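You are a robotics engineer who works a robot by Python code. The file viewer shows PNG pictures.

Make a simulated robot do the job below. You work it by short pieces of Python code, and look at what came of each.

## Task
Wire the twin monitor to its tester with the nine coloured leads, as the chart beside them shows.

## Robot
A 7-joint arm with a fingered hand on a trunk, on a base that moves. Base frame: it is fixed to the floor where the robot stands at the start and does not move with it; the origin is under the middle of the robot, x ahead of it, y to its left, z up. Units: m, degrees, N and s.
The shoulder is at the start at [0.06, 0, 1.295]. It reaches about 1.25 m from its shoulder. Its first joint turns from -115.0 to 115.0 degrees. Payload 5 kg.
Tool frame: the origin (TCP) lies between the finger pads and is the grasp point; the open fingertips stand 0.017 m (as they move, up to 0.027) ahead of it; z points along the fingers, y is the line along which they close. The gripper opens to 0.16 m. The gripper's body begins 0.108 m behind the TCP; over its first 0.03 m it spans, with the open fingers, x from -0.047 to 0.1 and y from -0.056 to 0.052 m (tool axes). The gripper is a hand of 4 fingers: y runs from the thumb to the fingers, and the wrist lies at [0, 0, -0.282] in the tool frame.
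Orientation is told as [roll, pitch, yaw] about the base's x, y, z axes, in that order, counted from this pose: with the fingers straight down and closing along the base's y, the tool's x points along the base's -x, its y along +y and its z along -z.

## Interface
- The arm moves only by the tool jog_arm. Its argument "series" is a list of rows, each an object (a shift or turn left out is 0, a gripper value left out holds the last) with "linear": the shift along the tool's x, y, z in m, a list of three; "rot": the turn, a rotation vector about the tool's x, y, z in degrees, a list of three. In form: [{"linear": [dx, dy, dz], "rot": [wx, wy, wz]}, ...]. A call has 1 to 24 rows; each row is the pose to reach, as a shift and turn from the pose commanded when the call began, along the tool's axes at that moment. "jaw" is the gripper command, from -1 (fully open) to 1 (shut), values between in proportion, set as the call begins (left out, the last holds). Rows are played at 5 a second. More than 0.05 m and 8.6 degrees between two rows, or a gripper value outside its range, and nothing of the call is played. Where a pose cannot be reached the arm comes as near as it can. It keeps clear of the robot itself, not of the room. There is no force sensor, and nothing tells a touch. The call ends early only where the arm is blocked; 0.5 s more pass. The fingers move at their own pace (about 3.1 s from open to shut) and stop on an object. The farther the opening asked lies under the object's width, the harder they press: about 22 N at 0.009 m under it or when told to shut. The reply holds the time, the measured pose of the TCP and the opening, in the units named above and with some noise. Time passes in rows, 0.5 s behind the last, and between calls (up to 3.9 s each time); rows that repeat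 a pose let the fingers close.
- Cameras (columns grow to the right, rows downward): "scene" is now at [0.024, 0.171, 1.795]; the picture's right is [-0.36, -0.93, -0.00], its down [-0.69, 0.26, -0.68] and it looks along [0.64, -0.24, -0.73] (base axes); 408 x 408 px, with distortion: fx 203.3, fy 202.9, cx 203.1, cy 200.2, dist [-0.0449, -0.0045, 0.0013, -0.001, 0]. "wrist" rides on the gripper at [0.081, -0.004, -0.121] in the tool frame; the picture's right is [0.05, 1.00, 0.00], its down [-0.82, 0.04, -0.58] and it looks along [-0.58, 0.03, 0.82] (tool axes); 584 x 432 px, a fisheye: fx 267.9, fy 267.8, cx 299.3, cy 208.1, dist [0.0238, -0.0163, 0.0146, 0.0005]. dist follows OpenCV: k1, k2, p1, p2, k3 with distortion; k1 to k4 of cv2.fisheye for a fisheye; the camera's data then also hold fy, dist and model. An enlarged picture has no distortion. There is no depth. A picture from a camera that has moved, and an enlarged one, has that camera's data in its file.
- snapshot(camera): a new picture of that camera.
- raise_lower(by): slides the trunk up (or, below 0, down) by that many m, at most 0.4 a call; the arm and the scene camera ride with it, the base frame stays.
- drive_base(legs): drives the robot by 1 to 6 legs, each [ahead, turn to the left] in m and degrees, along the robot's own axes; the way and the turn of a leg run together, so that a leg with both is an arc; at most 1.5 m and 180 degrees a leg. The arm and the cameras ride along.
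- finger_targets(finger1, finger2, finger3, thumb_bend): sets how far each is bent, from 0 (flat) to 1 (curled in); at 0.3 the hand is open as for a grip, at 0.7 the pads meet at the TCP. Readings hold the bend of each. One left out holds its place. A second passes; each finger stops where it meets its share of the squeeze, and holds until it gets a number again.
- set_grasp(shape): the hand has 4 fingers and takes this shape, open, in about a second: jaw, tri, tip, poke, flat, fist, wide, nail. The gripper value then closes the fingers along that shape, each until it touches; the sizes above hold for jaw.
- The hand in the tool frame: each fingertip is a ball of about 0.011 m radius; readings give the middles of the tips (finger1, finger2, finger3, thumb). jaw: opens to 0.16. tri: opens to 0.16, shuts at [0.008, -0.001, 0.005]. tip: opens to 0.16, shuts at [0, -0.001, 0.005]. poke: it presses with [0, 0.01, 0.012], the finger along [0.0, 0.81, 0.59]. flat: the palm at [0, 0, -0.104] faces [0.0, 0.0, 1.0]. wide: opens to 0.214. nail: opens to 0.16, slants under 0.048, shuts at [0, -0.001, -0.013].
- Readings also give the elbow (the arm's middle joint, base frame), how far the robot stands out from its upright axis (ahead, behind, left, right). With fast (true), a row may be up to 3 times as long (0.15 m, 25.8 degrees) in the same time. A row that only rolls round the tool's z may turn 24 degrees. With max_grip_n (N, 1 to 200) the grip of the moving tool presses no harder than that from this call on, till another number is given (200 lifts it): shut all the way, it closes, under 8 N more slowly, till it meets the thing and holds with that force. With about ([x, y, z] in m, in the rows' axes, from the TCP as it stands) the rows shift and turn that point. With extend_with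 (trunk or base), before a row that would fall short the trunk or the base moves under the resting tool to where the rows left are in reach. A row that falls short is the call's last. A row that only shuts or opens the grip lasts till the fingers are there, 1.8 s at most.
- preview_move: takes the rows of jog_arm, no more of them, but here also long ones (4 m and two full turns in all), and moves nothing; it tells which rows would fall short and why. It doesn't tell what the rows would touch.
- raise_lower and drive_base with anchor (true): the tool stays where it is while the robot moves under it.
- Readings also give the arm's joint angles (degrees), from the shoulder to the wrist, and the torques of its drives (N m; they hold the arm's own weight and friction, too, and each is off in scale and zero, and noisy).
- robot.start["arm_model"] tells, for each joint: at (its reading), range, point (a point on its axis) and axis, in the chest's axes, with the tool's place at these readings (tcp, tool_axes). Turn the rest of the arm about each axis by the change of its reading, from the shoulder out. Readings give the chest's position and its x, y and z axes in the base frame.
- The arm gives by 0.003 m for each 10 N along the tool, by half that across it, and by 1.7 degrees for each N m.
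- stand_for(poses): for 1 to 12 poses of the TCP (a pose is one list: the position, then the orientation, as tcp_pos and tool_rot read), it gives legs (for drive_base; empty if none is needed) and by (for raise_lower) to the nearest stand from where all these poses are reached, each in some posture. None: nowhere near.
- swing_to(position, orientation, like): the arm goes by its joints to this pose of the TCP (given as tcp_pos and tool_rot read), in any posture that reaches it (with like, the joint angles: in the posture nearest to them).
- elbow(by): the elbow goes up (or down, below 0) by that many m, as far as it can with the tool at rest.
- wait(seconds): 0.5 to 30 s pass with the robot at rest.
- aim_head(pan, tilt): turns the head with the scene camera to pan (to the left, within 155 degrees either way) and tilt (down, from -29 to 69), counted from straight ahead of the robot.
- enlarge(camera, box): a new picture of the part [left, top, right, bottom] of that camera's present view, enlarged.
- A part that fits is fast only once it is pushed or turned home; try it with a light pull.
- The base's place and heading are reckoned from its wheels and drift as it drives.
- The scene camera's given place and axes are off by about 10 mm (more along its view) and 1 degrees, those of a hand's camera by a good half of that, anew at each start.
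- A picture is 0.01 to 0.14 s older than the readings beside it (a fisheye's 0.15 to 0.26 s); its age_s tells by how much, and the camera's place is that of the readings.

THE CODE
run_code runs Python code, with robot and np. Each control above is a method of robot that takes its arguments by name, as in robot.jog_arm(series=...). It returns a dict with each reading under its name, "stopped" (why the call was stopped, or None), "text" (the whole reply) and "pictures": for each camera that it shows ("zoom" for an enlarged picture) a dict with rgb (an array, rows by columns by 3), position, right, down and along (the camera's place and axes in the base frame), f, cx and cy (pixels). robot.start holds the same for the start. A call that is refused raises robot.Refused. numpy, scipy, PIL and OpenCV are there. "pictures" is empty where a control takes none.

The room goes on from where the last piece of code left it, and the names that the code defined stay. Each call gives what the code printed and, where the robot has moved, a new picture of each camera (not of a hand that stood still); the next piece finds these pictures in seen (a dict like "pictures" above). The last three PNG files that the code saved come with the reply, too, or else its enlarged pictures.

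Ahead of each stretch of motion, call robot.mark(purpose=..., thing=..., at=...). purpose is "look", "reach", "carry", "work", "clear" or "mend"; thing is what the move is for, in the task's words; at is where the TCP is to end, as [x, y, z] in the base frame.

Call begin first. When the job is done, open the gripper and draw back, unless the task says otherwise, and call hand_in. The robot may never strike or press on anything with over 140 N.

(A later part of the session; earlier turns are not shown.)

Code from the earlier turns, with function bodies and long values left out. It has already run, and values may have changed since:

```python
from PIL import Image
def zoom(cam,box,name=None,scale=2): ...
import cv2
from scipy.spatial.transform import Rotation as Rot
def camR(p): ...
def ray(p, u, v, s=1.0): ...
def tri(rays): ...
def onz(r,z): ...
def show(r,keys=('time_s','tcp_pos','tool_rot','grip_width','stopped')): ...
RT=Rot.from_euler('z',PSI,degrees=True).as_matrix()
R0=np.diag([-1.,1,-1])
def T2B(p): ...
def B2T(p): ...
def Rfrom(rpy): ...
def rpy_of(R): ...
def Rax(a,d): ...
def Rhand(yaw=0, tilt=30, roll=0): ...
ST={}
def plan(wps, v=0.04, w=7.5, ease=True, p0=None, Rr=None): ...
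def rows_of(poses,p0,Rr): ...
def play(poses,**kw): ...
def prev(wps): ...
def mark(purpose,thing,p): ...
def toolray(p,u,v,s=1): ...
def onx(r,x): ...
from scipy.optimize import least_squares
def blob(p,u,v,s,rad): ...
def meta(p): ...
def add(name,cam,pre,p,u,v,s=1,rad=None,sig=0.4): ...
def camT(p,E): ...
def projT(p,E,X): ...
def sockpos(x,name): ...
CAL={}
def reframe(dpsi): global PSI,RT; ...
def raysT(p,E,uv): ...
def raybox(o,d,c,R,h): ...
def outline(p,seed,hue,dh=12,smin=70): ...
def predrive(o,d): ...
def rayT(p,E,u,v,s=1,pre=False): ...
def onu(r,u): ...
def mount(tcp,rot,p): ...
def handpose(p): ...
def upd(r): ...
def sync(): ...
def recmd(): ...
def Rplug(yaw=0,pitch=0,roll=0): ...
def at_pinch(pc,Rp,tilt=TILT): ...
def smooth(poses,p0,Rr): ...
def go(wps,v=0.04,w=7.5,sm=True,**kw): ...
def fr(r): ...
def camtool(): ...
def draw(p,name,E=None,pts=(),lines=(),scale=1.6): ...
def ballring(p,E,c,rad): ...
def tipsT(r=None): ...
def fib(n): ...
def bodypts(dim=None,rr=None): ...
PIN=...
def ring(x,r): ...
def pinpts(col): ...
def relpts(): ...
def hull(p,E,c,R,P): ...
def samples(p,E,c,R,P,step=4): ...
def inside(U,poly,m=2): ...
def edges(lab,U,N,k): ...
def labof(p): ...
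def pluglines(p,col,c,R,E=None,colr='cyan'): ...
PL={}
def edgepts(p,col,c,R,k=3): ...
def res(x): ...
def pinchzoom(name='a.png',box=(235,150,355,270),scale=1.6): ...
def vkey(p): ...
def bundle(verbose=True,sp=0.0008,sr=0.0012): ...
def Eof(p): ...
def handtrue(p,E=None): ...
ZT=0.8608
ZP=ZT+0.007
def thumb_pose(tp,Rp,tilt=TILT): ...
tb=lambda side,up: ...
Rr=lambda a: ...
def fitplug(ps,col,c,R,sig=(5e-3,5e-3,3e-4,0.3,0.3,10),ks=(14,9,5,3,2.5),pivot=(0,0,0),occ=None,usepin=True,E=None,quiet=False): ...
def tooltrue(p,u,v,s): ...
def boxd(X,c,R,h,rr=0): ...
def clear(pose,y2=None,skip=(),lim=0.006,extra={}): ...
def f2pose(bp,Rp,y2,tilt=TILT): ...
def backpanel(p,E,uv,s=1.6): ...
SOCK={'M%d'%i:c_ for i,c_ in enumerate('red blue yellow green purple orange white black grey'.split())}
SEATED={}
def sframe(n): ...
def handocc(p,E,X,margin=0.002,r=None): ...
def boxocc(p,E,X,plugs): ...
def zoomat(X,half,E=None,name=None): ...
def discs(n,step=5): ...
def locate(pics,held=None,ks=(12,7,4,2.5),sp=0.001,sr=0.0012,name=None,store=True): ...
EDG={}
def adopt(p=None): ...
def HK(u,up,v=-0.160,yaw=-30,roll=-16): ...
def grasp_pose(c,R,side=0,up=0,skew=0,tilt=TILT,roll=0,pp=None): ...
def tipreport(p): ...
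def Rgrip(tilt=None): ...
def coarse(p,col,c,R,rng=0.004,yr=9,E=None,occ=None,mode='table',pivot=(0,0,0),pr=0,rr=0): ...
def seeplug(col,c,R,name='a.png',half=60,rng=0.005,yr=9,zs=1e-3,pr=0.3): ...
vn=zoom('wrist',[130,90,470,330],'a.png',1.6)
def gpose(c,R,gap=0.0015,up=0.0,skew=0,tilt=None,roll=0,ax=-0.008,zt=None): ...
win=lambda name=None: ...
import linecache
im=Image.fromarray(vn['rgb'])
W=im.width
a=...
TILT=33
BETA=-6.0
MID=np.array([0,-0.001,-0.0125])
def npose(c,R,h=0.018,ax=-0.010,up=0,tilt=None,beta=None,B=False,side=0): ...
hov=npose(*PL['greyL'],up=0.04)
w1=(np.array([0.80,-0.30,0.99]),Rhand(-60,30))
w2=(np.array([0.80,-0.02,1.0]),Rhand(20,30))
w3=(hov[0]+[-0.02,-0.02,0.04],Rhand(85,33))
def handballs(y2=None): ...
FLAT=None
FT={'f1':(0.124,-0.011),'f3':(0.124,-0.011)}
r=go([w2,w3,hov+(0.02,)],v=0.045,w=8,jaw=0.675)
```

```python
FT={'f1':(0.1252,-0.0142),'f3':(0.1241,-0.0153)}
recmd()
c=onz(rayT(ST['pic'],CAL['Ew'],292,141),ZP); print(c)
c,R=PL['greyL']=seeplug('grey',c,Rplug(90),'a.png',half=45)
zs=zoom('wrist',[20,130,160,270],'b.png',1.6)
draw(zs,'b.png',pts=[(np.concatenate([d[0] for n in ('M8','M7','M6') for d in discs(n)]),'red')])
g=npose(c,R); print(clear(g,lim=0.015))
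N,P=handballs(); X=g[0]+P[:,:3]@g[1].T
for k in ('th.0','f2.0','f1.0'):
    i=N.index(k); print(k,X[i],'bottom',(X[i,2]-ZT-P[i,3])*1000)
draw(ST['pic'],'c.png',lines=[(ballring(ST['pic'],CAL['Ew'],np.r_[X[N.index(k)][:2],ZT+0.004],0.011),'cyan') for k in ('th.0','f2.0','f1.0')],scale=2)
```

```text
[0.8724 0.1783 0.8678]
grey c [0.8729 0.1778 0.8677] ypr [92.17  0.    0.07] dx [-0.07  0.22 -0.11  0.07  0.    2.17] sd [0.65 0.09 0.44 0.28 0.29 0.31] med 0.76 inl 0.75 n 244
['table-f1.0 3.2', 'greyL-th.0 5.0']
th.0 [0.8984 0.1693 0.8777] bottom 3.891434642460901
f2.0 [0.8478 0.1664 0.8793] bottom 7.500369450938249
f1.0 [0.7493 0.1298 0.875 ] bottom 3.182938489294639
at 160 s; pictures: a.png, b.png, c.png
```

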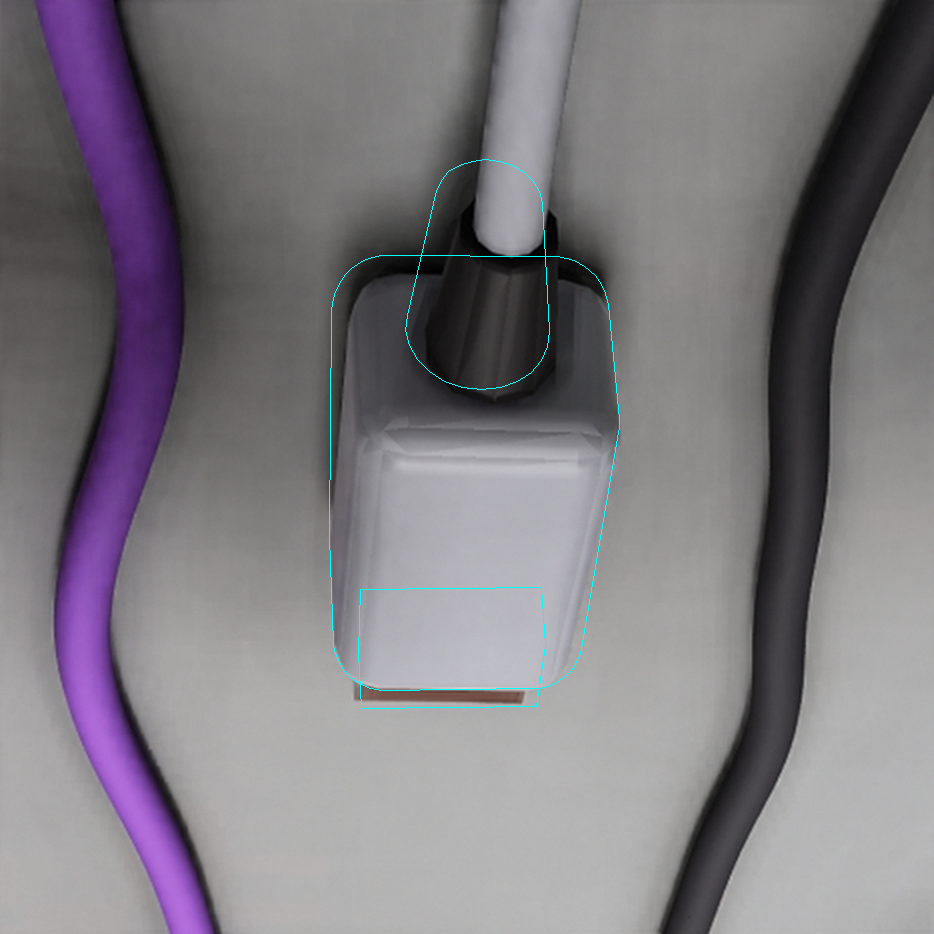

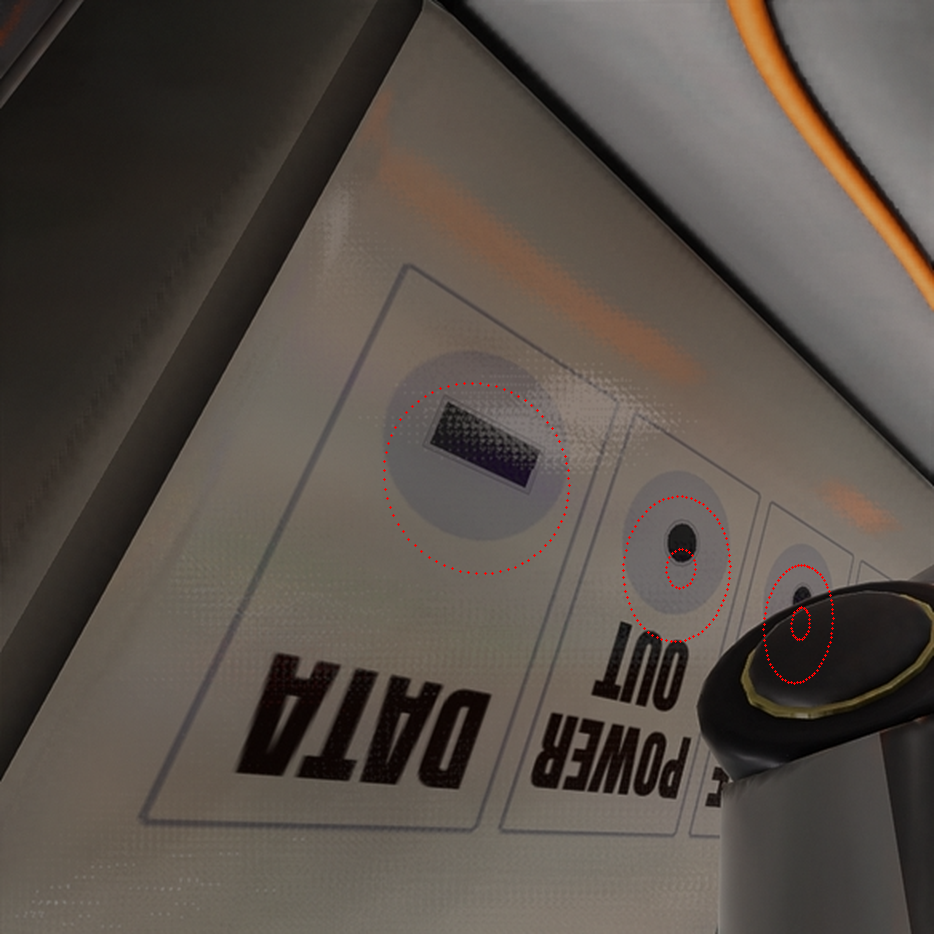

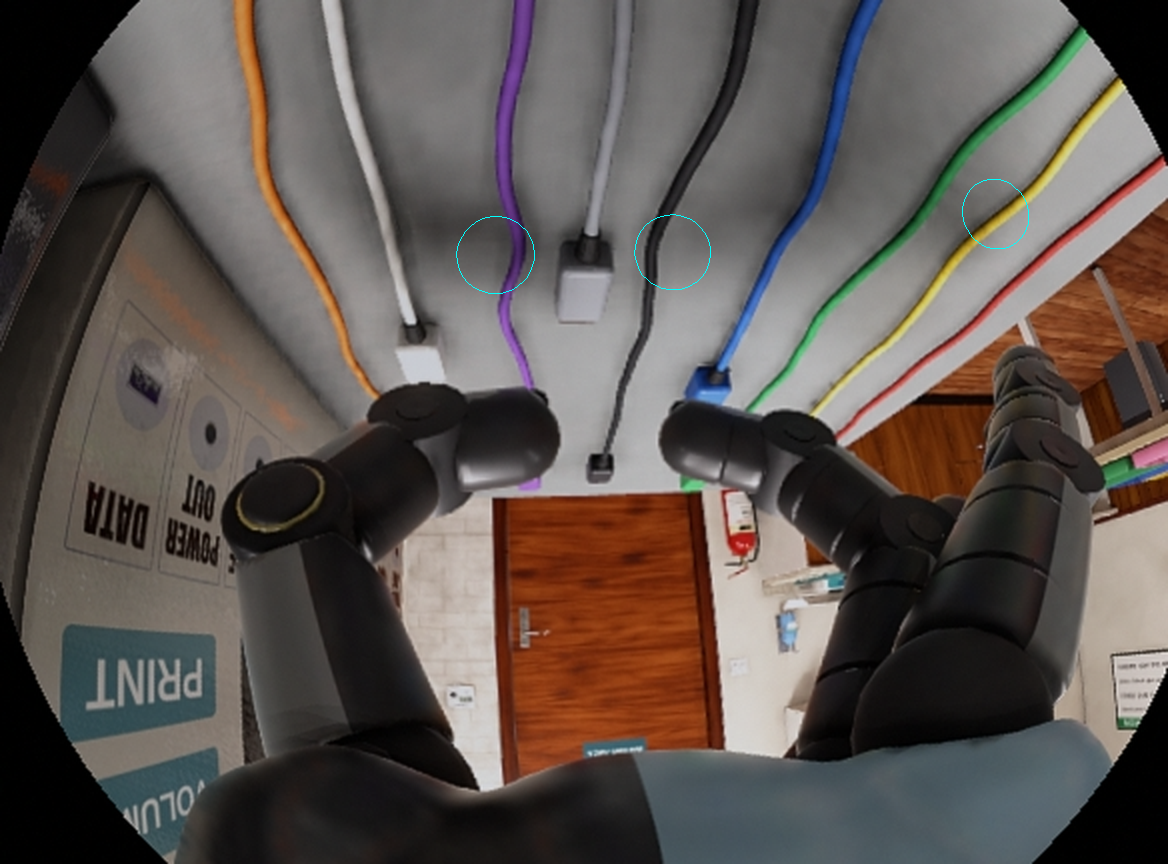

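```python
x=locate([zs],ks=(26,20,12,7,4,2.5),sp=0.004,sr=0.003,name='b.png')
z=zoomat(np.array([c]),35)
c1,R1=fitplug(z,'grey',c+[0,0.004,0],Rplug(90),sig=(5e-3,5e-3,5e-3,0.3,0.3,10),ks=(14,9,6,4,3,2.5),usepin=False)
draw(z,'a.png',E=Eof(z),lines=pluglines(z,'grey',c1,R1,E=Eof(z)))
print(handtrue(ST['pic'])[0]-ST['p'])
```

```text
locate dpos [ 3.82  1.81 -7.1 ] drot [-0.02  0.02 -0.04] med 1.04 inl 0.56 n 185 ['M6', 'M7', 'M8']
grey c [0.8741 0.1821 0.8682] ypr [88.89  0.    0.  ] dx [ 0.33 -1.16  0.47  0.    0.   -1.11] sd [1.95 0.28 1.54 0.3  0.3  1.2 ] med 1.09 inl 0.56 n 311
[ 0.0039  0.0018 -0.0071]
at 160 s; pictures: b.png, a.png
```

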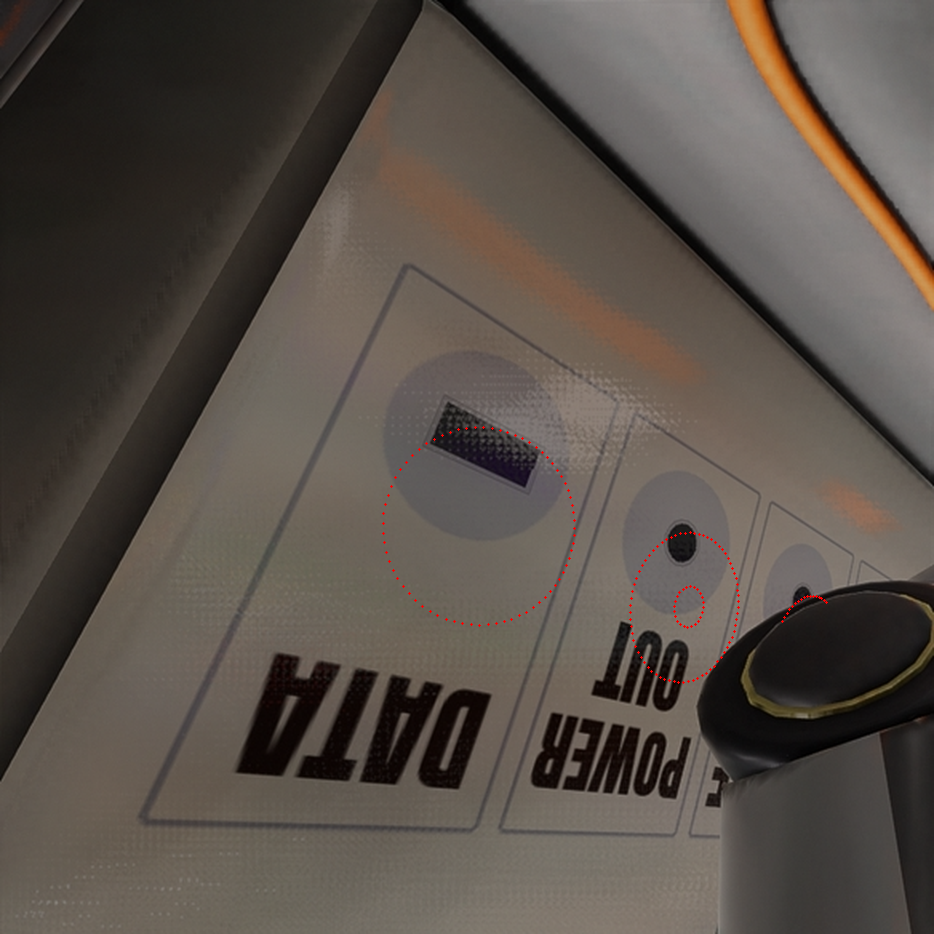

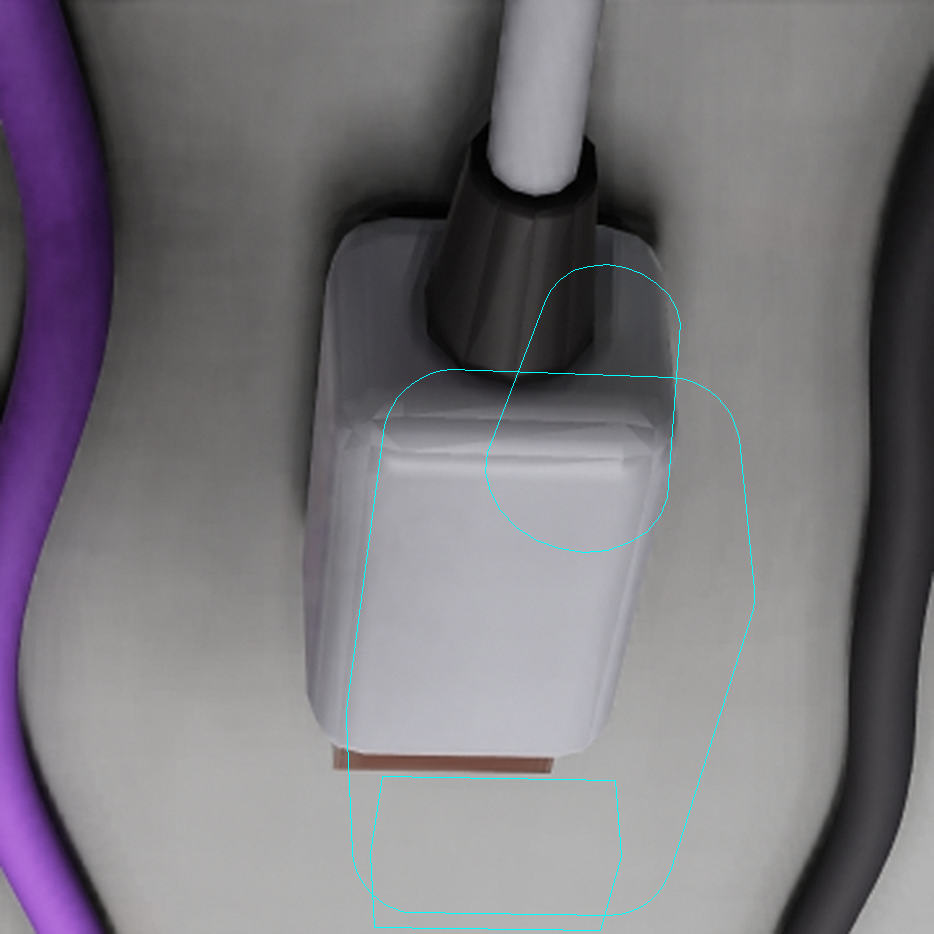

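```python
def discs(n,step=5):
    c_,R_=sframe(n); t=np.radians(np.arange(0,360,step)); d=np.c_[0*t,np.cos(t),np.sin(t)]@R_.T
    out=[(c_+0.012*d,d,1.0)]
    if n not in SEATED:
        if SOCK[n]!='grey': out.append((c_+(PIN[SOCK[n]][1]/2+0.0005)*d[::2],d[::2],2.0))
        else:
            a,b=0.0065,0.00275; X=[];D=[]
            for s_ in(-1,1):
                for y in np.linspace(-a+.001,a-.001,12): X.append([0,y,s_*b]);D.append([0,0,s_])
                for z_ in np.linspace(-b+.0007,b-.0007,6): X.append([0,s_*a,z_]);D.append([0,s_,0])
            out.append((c_+np.array(X)@R_.T,np.array(D,float)@R_.T,2.0))
    return out
def sockpts(p,E,held,k):
    XX=[];DD=[];NM=[];WW=[]
    for n in SOCK:
        for X,d,w_ in discs(n): XX.append(X);DD.append(d);NM+=[n]*len(X);WW+=[w_]*len(X)
    X=np.concatenate(XX);D=np.concatenate(DD);NM=np.array(NM);WW=np.array(WW)
    o,Rc=camT(p,E); m=((X-o)@Rc)[:,2]>0.02; X,D,NM,WW=X[m],D[m],NM[m],WW[m]
    U=projT(p,E,X); m=(U>k+2).all(1)&(U<584-k-3).all(1); X,D,U,NM,WW=X[m],D[m],U[m],NM[m],WW[m]
    if not len(X): return None
    m=~handocc(p,E,X); pl=[(v[0],v[1],0) for v in SEATED.values()]+([held] if held else [])
    if pl: m&=~boxocc(p,E,X,pl)
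    X,D,U,NM,WW=X[m],D[m],U[m],NM[m],WW[m]
    if not len(X): return None
    T=projT(p,E,X+1e-4*np.cross([1.,0,0],D))-U; T/=np.linalg.norm(T,axis=1)[:,None]; N=np.c_[T[:,1],-T[:,0]]
    N*=np.sign(((projT(p,E,X+1e-4*D)-U)*N).sum(1))[:,None]
    return X,U,N,NM,WW
def locate(pics,held=None,ks=(6,4,3,2.5),sp=0.003,sr=0.002,name=None,store=True,rng=0.006,x0=None):
    x=np.zeros(6) if x0 is None else np.array(x0,float); xp=x.copy(); Ew=CAL['Ew']; labs=[labof(p) for p in pics]
    if rng:
        p=pics[0]; X,U,N,NM,WW=sockpts(p,Ew+x,held,4); o,Rc=camT(p,Ew+x); Z=((X-o)@Rc)[:,2]
        L=cv2.GaussianBlur(labs[0],(0,0),1.5); gx=cv2.Sobel(L,cv2.CV_32F,1,0)/8; gy=cv2.Sobel(L,cv2.CV_32F,0,1)/8
        st=2*Z.mean()/p['f']; sh=np.arange(-rng,rng,st); S=np.zeros((len(sh),len(sh)))
        for j,dy in enumerate(sh):
            xs=np.clip(np.round(U[None,:,0]-sh[:,None]*p['f']/Z),0,583).astype(int); ys=np.clip(np.round(U[None,:,1]-dy*p['f']/Z+0*xs),0,583).astype(int)
            g=gx[ys,xs]*N[None,:,0,None]+gy[ys,xs]*N[None,:,1,None]
            S[j]=np.where(WW>1,2*np.clip(g[...,0],0,1.5),np.minimum(np.linalg.norm(g,axis=-1),0.6)).mean(1)
        j,i=np.unravel_index(S.argmax(),S.shape); x[:3]+=[sh[i],sh[j],0] if True else 0
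        x[:3]=xp[:3]+camR(ST['pic']).T@camR(p)@np.array([sh[i],sh[j],0]) if ZREL else x[:3]
    for k in ks:
        data=[]
        for p,lab in zip(pics,labs):
            q=sockpts(p,Ew+x,held,k)
            if q is None: continue
            X,U,N,NM,WW=q; d,g=edges(lab,U,N,k); data.append((p,X,U+N*d[:,None],N,np.clip(g/5,0,1),NM))
        def res(x):
            o=[]
            for p,X,Q,N,wt,NM in data:
                e=((projT(p,Ew+x,X)-Q)*N).sum(1); s_=max(0.7,k/5); o.append(0.5*wt*np.sign(e)*np.sqrt(np.log1p((e/s_)**2))*s_)
            return np.r_[np.concatenate(o),(x-xp)[:3]/sp,(x-xp)[3:]/sr]
        s=least_squares(res,x,x_scale=1e-3); x=s.x
    e=np.concatenate([((projT(p,Ew+x,X)-Q)*N).sum(1) for p,X,Q,N,wt,NM in data])
    Rc=RT.T@camR(pics[0])
    print('locate dpos',(Rc@x[:3]*1000).round(2),'drot',np.degrees(Rc@x[3:]).round(2),'med %.2f inl %.2f n %d'%(np.median(np.abs(e)),np.mean(np.abs(e)<1.2),len(e)),sorted(set(np.concatenate([d[5] for d in data]).tolist())))
    if store: CAL['dv'][vkey(pics[0])]=x; EDG[vkey(pics[0])]=[(meta(d[0]),)+d[1:] for d in data]
    if name: draw(data[0][0],name,E=Ew+x,pts=[(data[0][1],'red')])
    return x
ZREL=False
print(np.round(camR(zs)-camR(ST['pic']),4),zs['f'],zs['cx'],zs['cy'],zs.get('model'))
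x=locate([zs],name='b.png',rng=0.009)
print(handtrue(ST['pic'])[0]-ST['p'])
```

```text
[[0. 0. 0.]
 [0. 0. 0.]
 [0. 0. 0.]] 518.9 879.1 318.9 None
locate dpos [-0.28  1.38  3.66] drot [ 0.14 -0.03 -0.05] med 0.44 inl 0.96 n 283 ['M6', 'M7', 'M8']
[-0.0001  0.0015  0.004 ]
at 160 s; pictures: b.png
```

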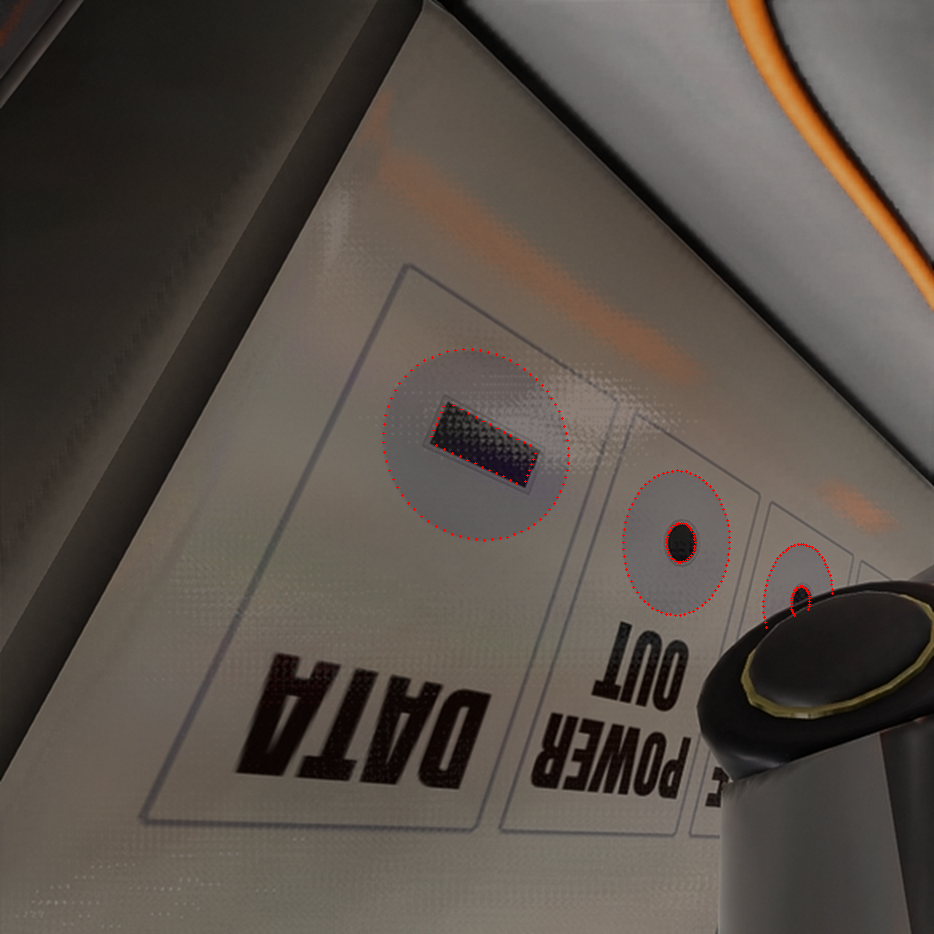

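```python
c=onz(rayT(ST['pic'],Eof(ST['pic']),292,141),ZP)
c,R=seeplug('grey',c,Rplug(89),'a.png',half=35,zs=5e-3)
print(R[:,0])
```

```text
grey c [0.8719 0.1858 0.8676] ypr [89.56 -0.24  0.21] dx [ 0.27  0.14 -0.21  0.21 -0.24  0.56] sd [0.28 0.04 0.21 0.23 0.25 0.14] med 0.33 inl 0.92 n 306
[0.0076 1.     0.0042]
at 160 s; pictures: a.png
```

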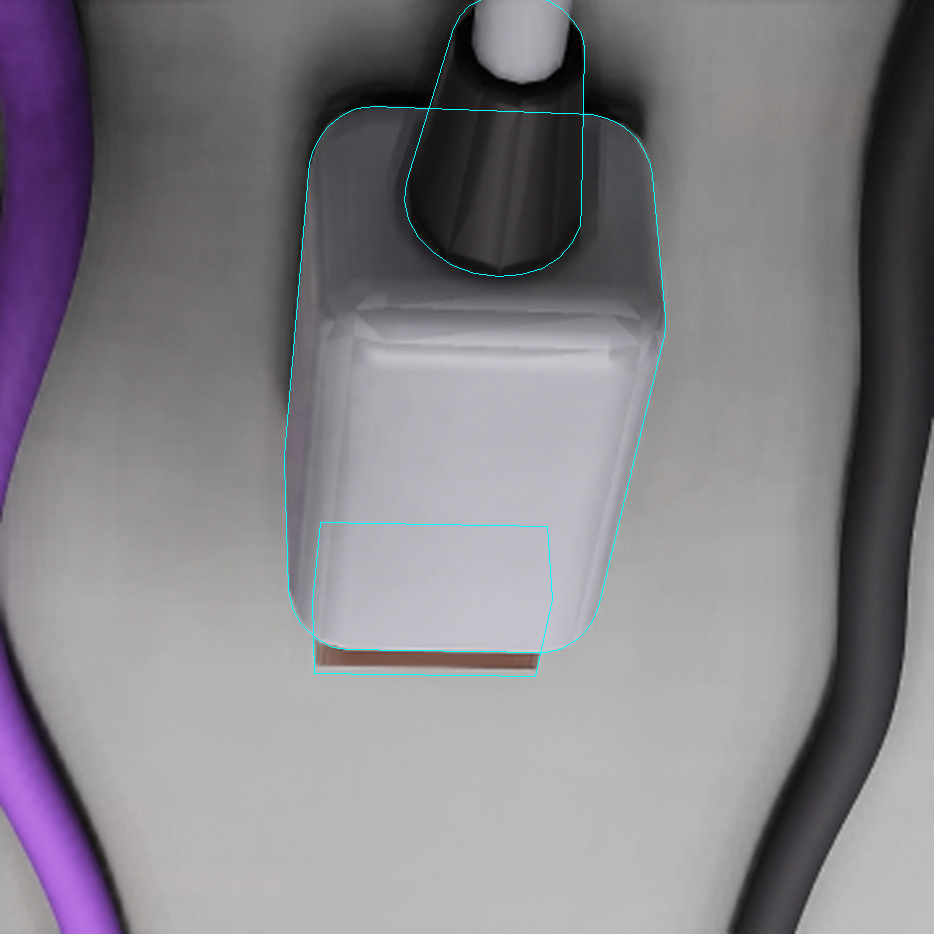

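```python
PIN['grey']=(0.007,0.012); TILT=34
R=Rplug(89.5); c=np.array([c[0],c[1]-0.0002,ZP]); PL['greyL']=(c,R)
adopt(); OFF=ST['cp']-ST['p']
def play(poses,tol=0.008,**kw):
    global OFF
    for i in range(0,len(poses),24):
        ch=poses[i:i+24]
        r=robot.jog_arm(series=rows_of(ch,ST['cp'],ST['cR']),**(kw if i==0 else {k:v for k,v in kw.items() if k!='jaw'}))
        upd(r); ST['cp'],ST['cR']=ch[-1][0].copy(),ch[-1][1].copy()
        e=ST['p']+OFF-ST['cp']; ea=Rot.from_matrix(ST['R']@ST['cR'].T).as_rotvec(degrees=True)
        print('t',r['time_s'],'pos',ST['p']+OFF,'err mm',(e*1000).round(1),'deg',ea.round(2),'stopped',r['stopped'])
        if r['stopped'] or np.linalg.norm(e)>tol:
            print(r['text']); raise RuntimeError('move not finished')
    return r
def adopt(p=None):
    global OFF
    p=ST['pic'] if p is None else p
    ST['cp'],ST['cR']=handtrue(p); OFF=ST['cp']-handpose(p)[0]
def x0now(p=None):
    p=ST['pic'] if p is None else p
    return np.r_[(RT.T@camR(p)).T@OFF,0,0,0]
g=npose(c,R,h=0.019,ax=-0.009); print(clear(g,lim=0.008))
mark('reach','grey lead, monitor end',g[0])
r=go([npose(c,R,h=0.019,ax=-0.009,up=0.012)+(0.015,),g+(0.006,),g]); fr(r); print(r['joint torques'])
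zs=zoom('wrist',[20,150,190,320])
x=locate([zs],name='b.png',x0=x0now(),rng=0.004)
print('true - cmd',(handtrue(ST['pic'])[0]-ST['cp'])*1000)
z0=zoom('wrist',[240,160,360,280]); draw(z0,'a.png',E=Eof(z0),lines=pluglines(z0,'grey',c,R,E=Eof(z0)))
```

```text
['table-f1.0 3.6', 'greyL-th.0 5.4']
t 162.0 pos [0.8694 0.1845 0.8715] err mm [-0.2  1.   1.9] deg [-0.22 -0.34 -0.07] stopped None
t 162.0 [0.02, 0.68, 0.01, 0.54] [[30.0, 125.2, -14.2], [0.0, 24.5, -10.8], [-29.7, 124.1, -15.3], [-0.7, -26.1, -13.9]] 0.0256
[-1.1, -38.28, 14.66, -3.06, 0.86, 0.4, 0.26]
locate dpos [ 1.18  1.59 -0.4 ] drot [-0.    0.01  0.01] med 0.33 inl 0.95 n 117 ['M7', 'M8']
true - cmd [ 1.0968  1.0322 -2.4862]
at 162 s; pictures: scene, wrist, b.png, a.png
```

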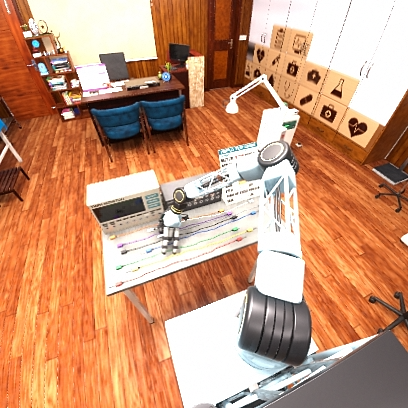

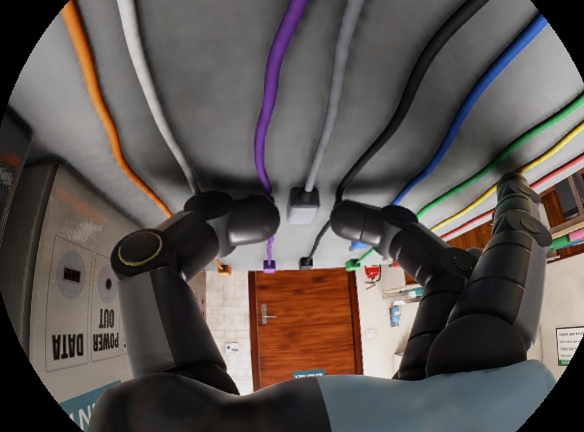

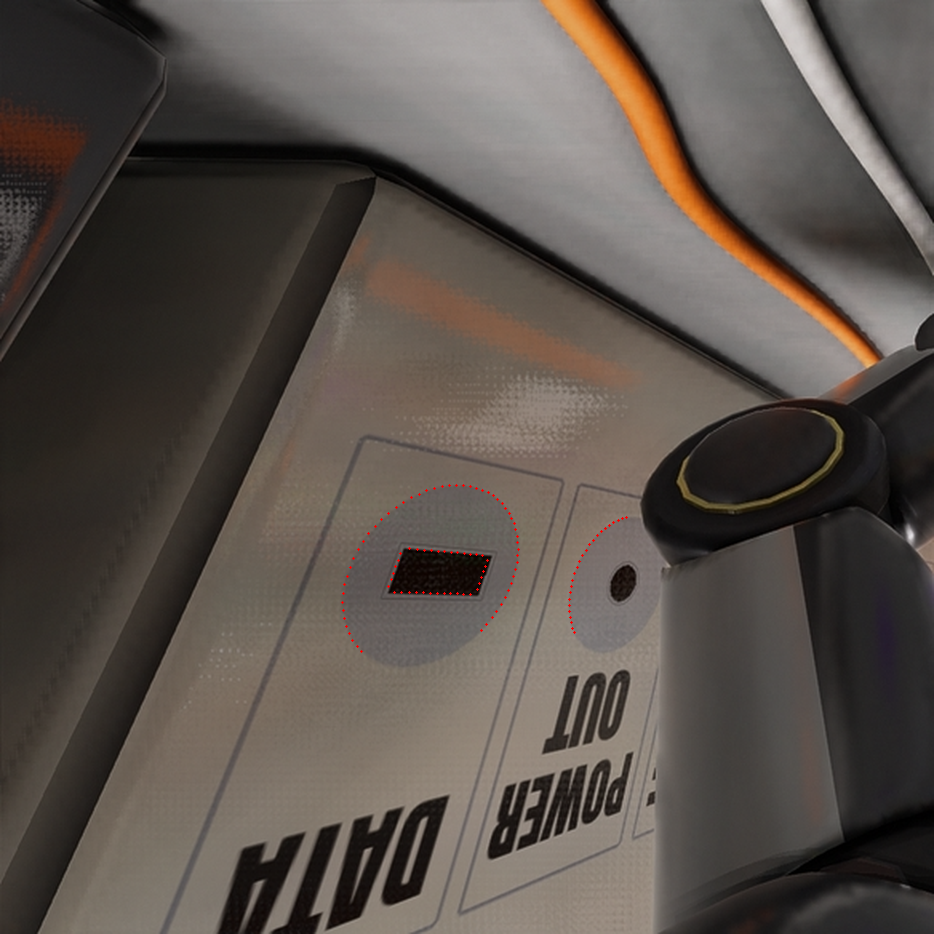

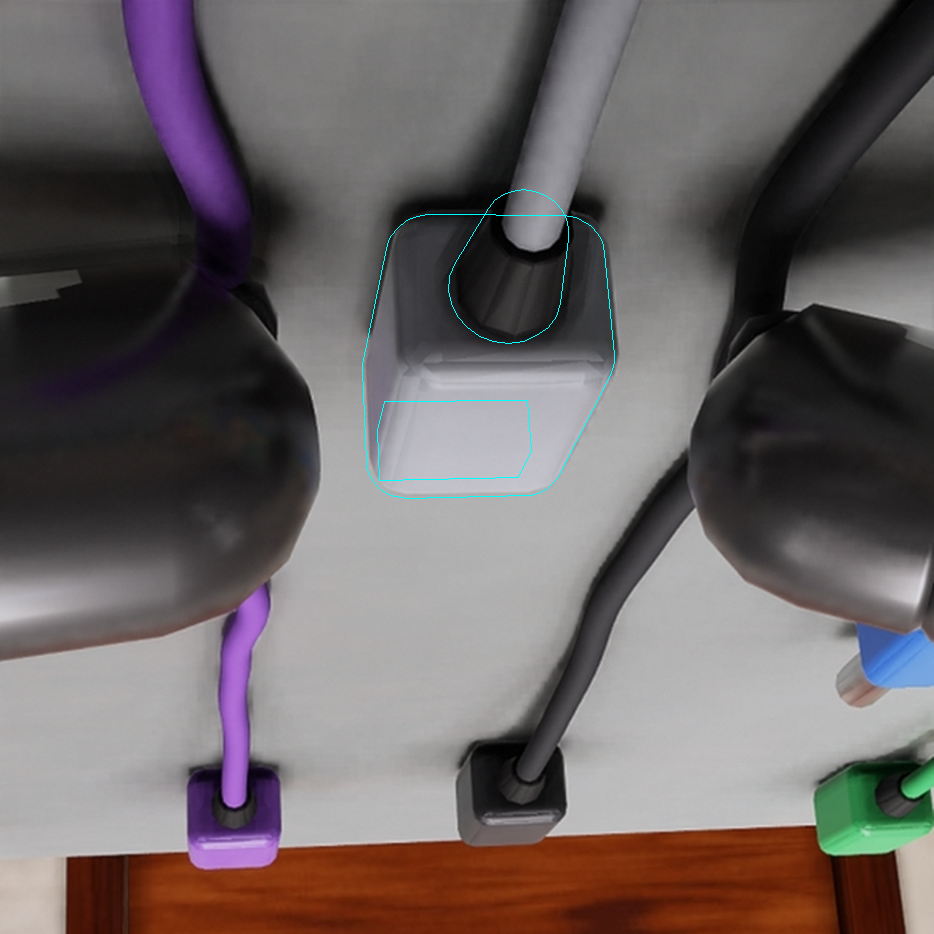

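```python
adopt()
Z=[{'linear':[0,0,0]}]
r=upd(robot.jog_arm(series=Z*5,jaw=1.0,max_grip_n=5)); fr(r); print(r['joint torques'],r['stopped'])
z0=zoom('wrist',[250,165,350,265]); draw(z0,'a.png',E=CAL['Ew']+x,lines=pluglines(z0,'grey',c,R,E=CAL['Ew']+x))
```

```text
t 163.9 [0.12, 0.73, 0.19, 0.57] [[29.3, 114.0, -6.6], [0.1, 13.7, -12.4], [-30.5, 103.8, 0.6], [0.1, -18.4, -13.6]] 0.0084
[-1.15, -37.93, 13.35, -3.48, 0.49, -0.1, 0.15] None
at 164 s; pictures: scene, wrist, a.png
```

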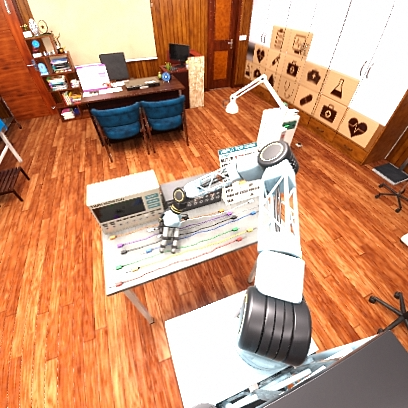

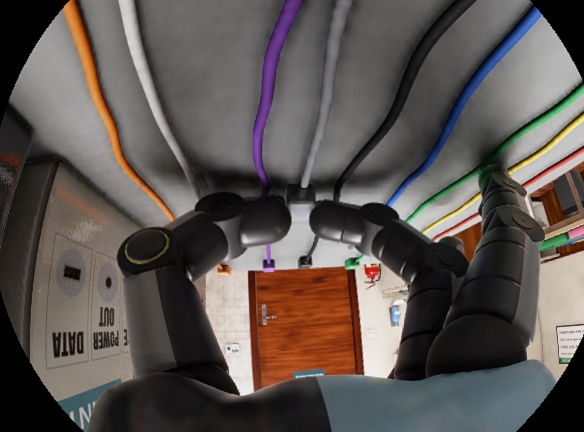

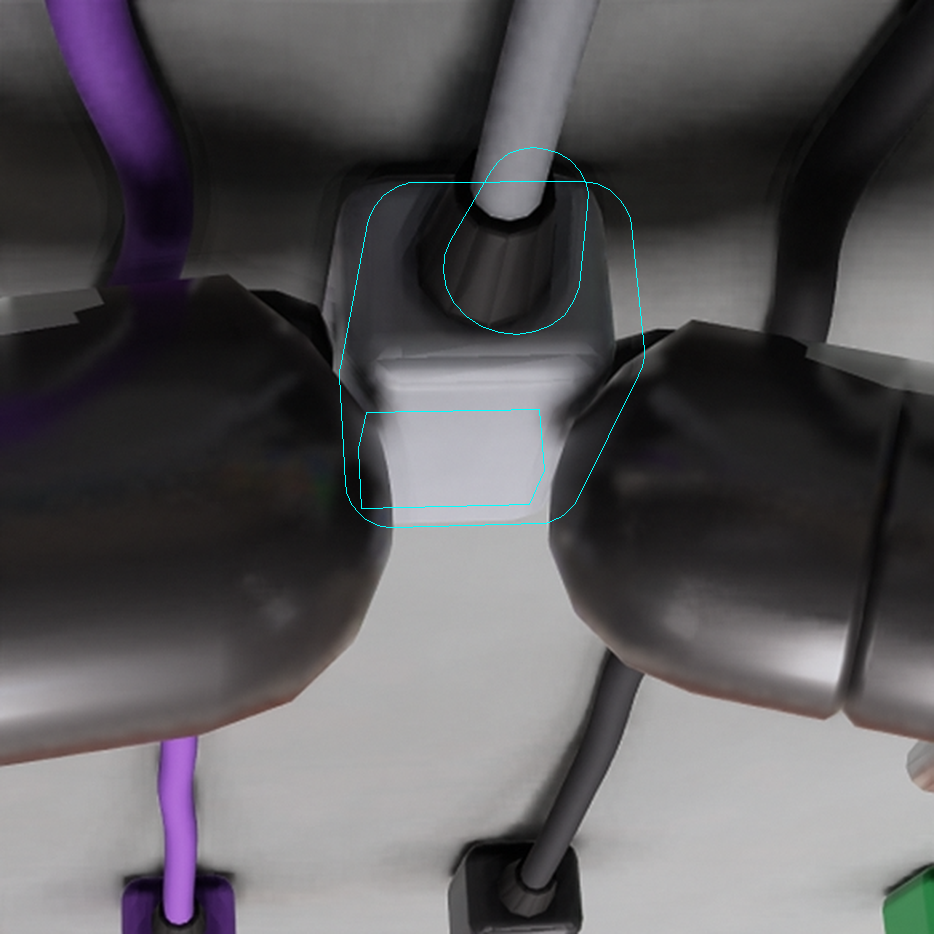

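```python
zs=zoom('wrist',[20,150,190,320])
x=locate([zs],x0=x0now(),rng=0.004)
hp,hR=handtrue(ST['pic']); print('true-cmd',(hp-ST['cp'])*1000)
z0=zoom('wrist',[265,170,335,240])
def tipocc(p,X,U,margin=0.0006):
    hp,hR=handtrue(p); T=np.array(ST['r']['fingertips']); o,_=camT(p,Eof(p)); m=np.zeros(len(U),bool)
    _,D=raysT(p,Eof(p),U)
    for t,rad,dr in ((T[1],0.011,np.array([0,0.88,-0.47])),(T[3],0.013,np.array([0,-0.92,-0.38]))):
        for s_ in (0,0.006,0.012,0.018,0.024):
            C=hp+hR@(t+s_*dr)-o; tt=D@C; m|=(C@C-tt*tt)<(rad+margin)**2
        C=hp+hR@(t+np.array([0.003,-np.sign(dr[1])*0.006,0.009]))-o; tt=D@C; m|=(C@C-tt*tt)<0.004**2
    return m
c2,R2=fitplug(z0,'grey',c+[0.001,0,0],R,sig=(3e-3,3e-3,3e-4,2,0.5,5),ks=(9,6,4,3),usepin=False,occ=tipocc)
T=np.array(ST['r']['fingertips']); W=hp+T@hR.T
print('tips in plug frame',((W-c2)@R2*1000).round(1))
draw(z0,'a.png',E=Eof(z0),lines=pluglines(z0,'grey',c2,R2,E=Eof(z0))+[(ballring(z0,Eof(z0),W[1],0.011),'yellow'),(ballring(z0,Eof(z0),W[3],0.013),'yellow')])
zoom('wrist',[455,130,545,220],'b.png',1.4)
```

```text
locate dpos [ 0.61  2.01 -0.38] drot [0.   0.   0.02] med 0.30 inl 0.98 n 168 ['M7', 'M8']
true-cmd [-0.4212 -0.0365  2.1855]
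grey c [0.8731 0.1855 0.8676] ypr [89.65 -0.08  0.12] dx [-0.06 -0.23 -0.17  0.12 -0.08  0.15] sd [0.38 0.07 0.18 0.69 0.36 0.44] med 0.34 inl 0.94 n 146
tips in plug frame [[-35.2 115.7   1.1]
 [ -8.7  15.2  13.1]
 [ 19.2 106.   27.2]
 [ -7.6 -16.8  11.2]]
at 164 s; pictures: a.png, b.png
```

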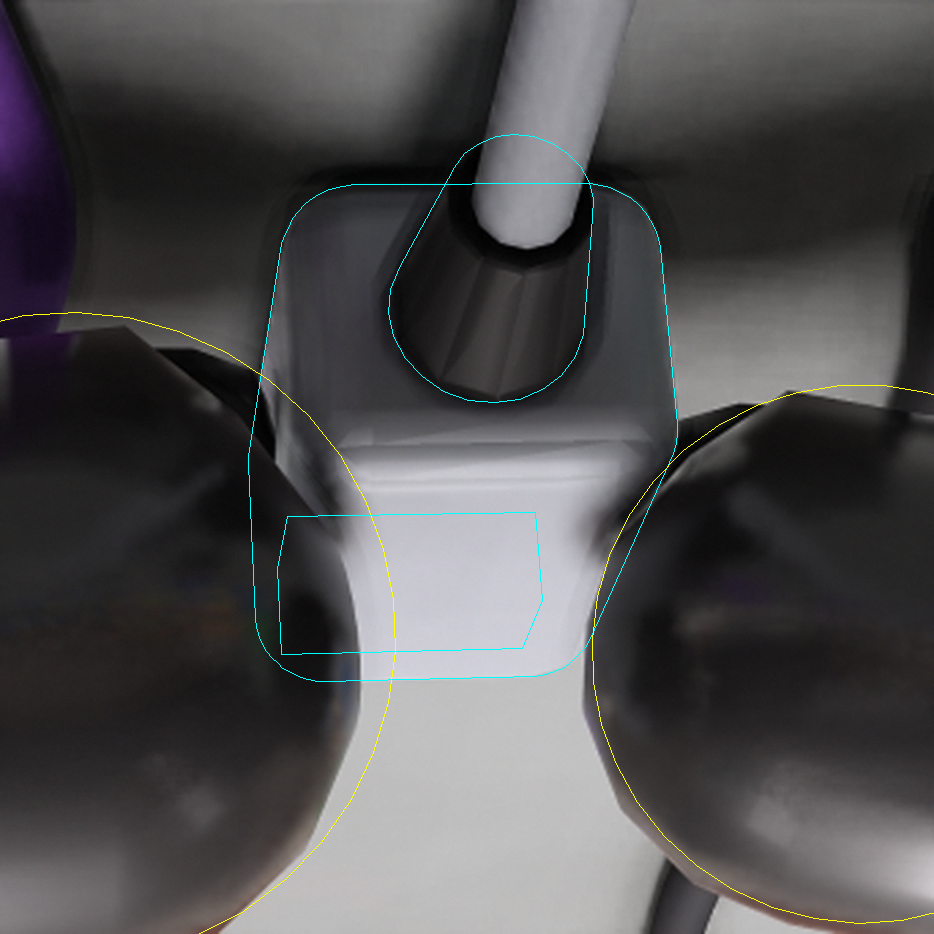

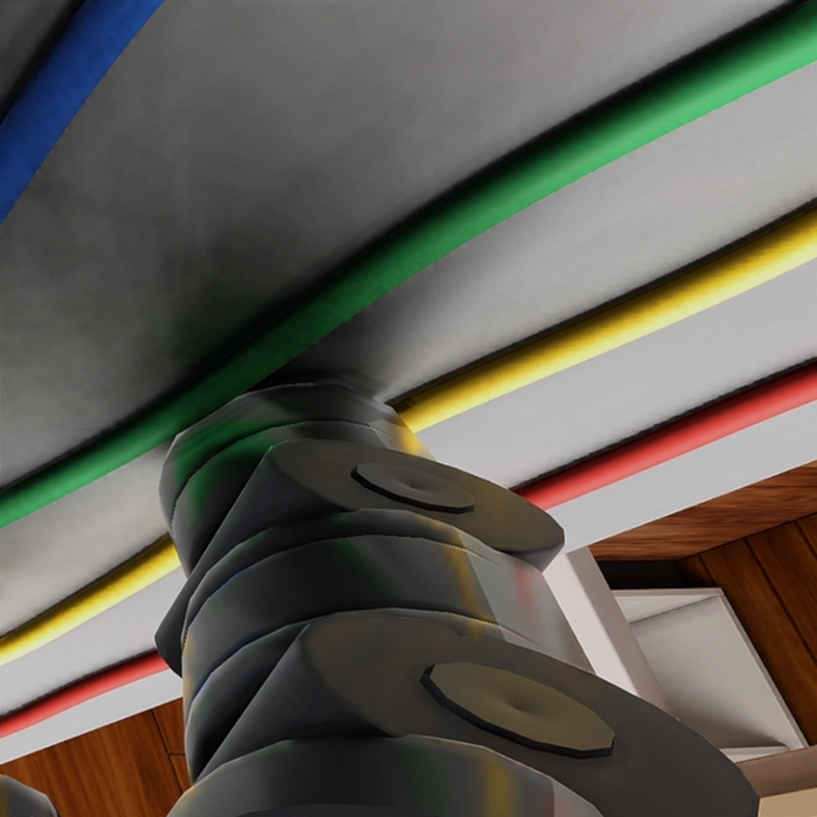

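```python
H0=((c2-hp)@hR,hR.T@R2)
p0=ST['cp'].copy();Rh=ST['cR'].copy()
mark('carry','grey lead, monitor end',p0+[0,0,0.032])
r=go([(p0+[0,0,0.032],Rh,0.008),(p0+[0,0,0.032],Rh)]); fr(r); print(r['joint torques'])
z0=zoom('wrist',[250,150,350,250],'a.png',1.6)
```

```text
t 165.6 pos [0.8708 0.1831 0.899 ] err mm [ 0.1 -1.4 -0.1] deg [-0.1  -0.06 -0.05] stopped None
t 165.6 [0.15, 0.73, 0.13, 0.58] [[29.7, 109.8, -4.1], [0.1, 13.7, -12.4], [-29.9, 110.9, -2.8], [0.1, -18.4, -13.6]] 0.0076
[-0.35, -38.72, 15.17, -3.5, 0.99, 0.36, 0.26]
at 166 s; pictures: scene, wrist, a.png
```

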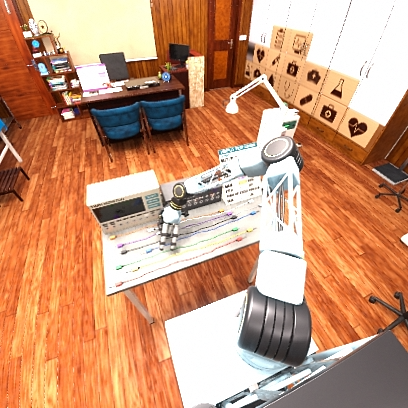

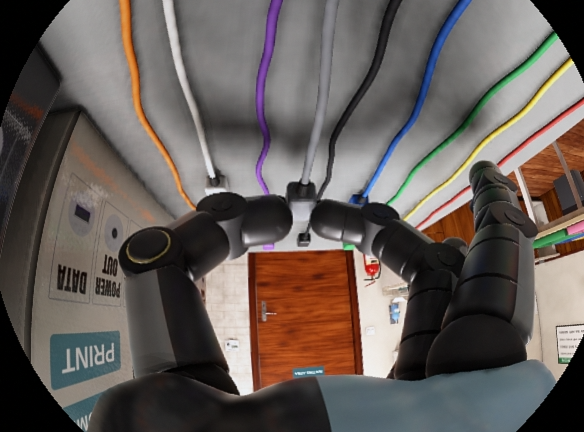

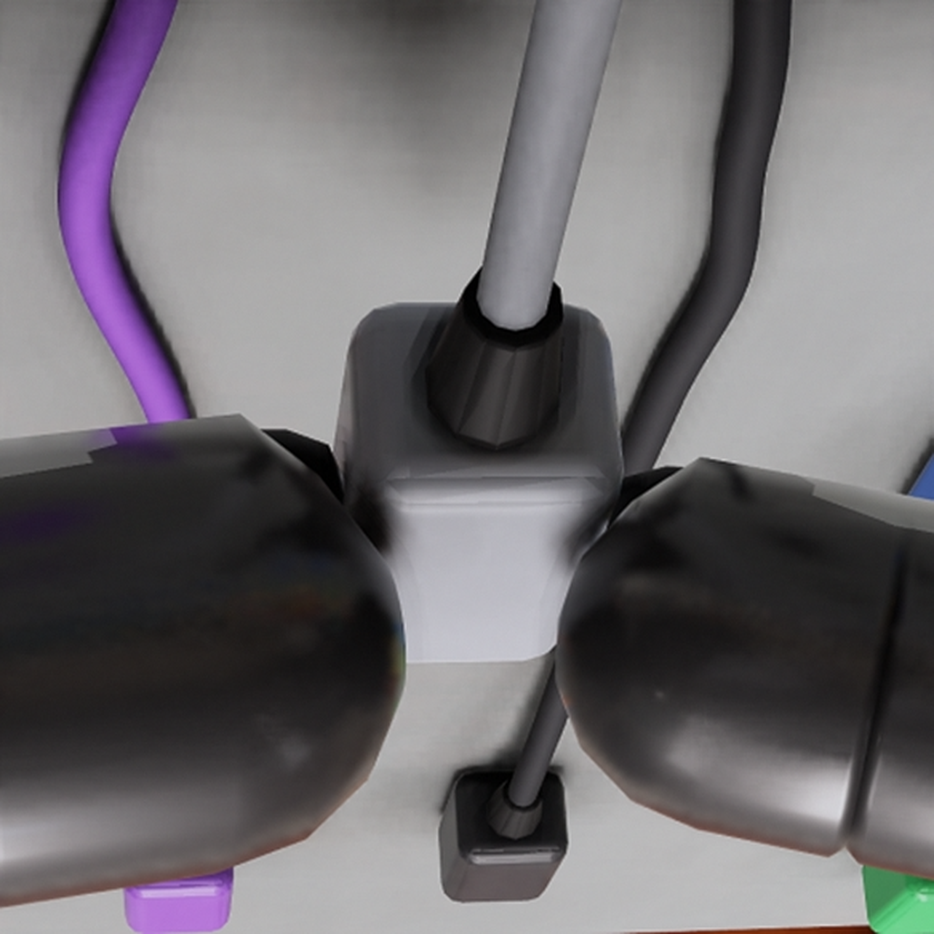

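```python
def inhand(col,H,name='a.png',sig=(1.5e-3,1.5e-3,1.5e-3,4,4,4),ks=(9,6,4,3,2.5),occ=None,box=None):
    hp,hR=handtrue(ST['pic']); c_,R_=hp+hR@H[0],hR@H[1]
    uv=projT(ST['pic'],Eof(ST['pic']),c_)[0]
    z=zoom('wrist',box or [round(uv[0])-36,round(uv[1])-36,round(uv[0])+36,round(uv[1])+36])
    c_,R_=fitplug(z,col,c_,R_,sig=sig,ks=ks,usepin=PIN[col][0]>0.02,occ=occ or tipocc,E=Eof(z))
    T=np.array(ST['r']['fingertips']); W=hp+T@hR.T
    print('tips in plug',((W[[1,3]]-c_)@R_*1000).round(1).tolist())
    if name: draw(z,name,E=Eof(z),lines=pluglines(z,col,c_,R_,E=Eof(z)))
    Hn=((c_-hp)@hR,hR.T@R_); print('H',(Hn[0]*1000).round(2),'change mm',((Hn[0]-H[0])@H[1]*1000).round(2),'deg',Rot.from_matrix(H[1].T@Hn[1]).as_rotvec(degrees=True).round(2))
    ST['z']=z
    return Hn
H=inhand('grey',H0)
```

```text
grey c [0.8718 0.1834 0.8969] ypr [89.45 -3.32 -0.23] dx [ 0.88  0.77 -0.91  0.27 -3.18 -0.24] sd [0.42 0.06 0.19 0.51 0.38 0.36] med 0.28 inl 0.96 n 150
tips in plug [[-8.8, 14.5, 14.4], [-7.8, -17.6, 12.7]]
H [-0.21 -2.42  2.96] change mm [ 0.88  0.77 -0.91] deg [ 0.27 -3.18 -0.24]
at 166 s; pictures: a.png
```

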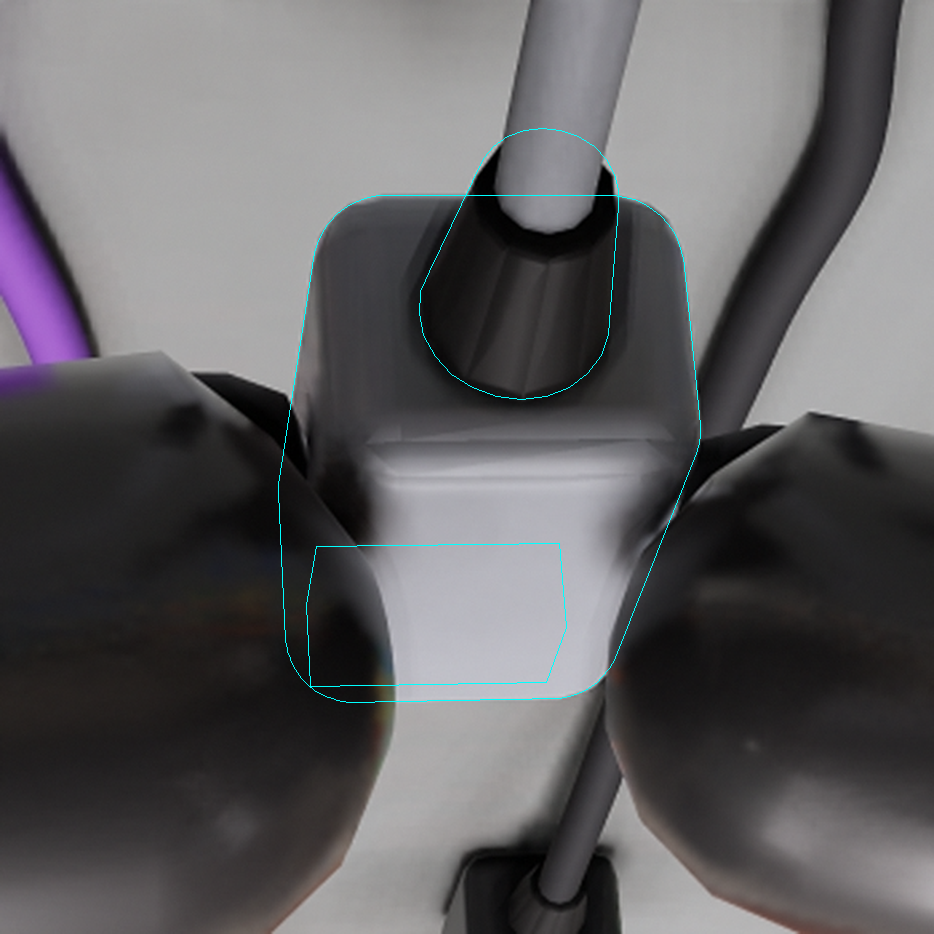

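```python
r=upd(robot.jog_arm(series=Z*4,jaw=1.0,max_grip_n=14)); fr(r)
H1=inhand('grey',H)
```

```text
t 166.8 [0.26, 0.73, 0.26, 0.58] [[30.4, 94.6, 3.7], [0.6, 12.8, -11.0], [-29.7, 96.5, 4.3], [0.1, -18.4, -13.6]] 0.0069
grey c [0.8719 0.1839 0.8964] ypr [88.86 -3.67 -1.12] dx [ 0.47 -0.06 -0.42 -0.93 -0.33 -0.6 ] sd [0.42 0.07 0.22 0.68 0.42 0.37] med 0.24 inl 0.94 n 140
tips in plug [[-9.1, 13.5, 13.6], [-8.0, -17.8, 12.8]]
H [-0.4  -2.54  3.55] change mm [ 0.47 -0.06 -0.42] deg [-0.93 -0.33 -0.6 ]
at 167 s; pictures: scene, wrist, a.png
```

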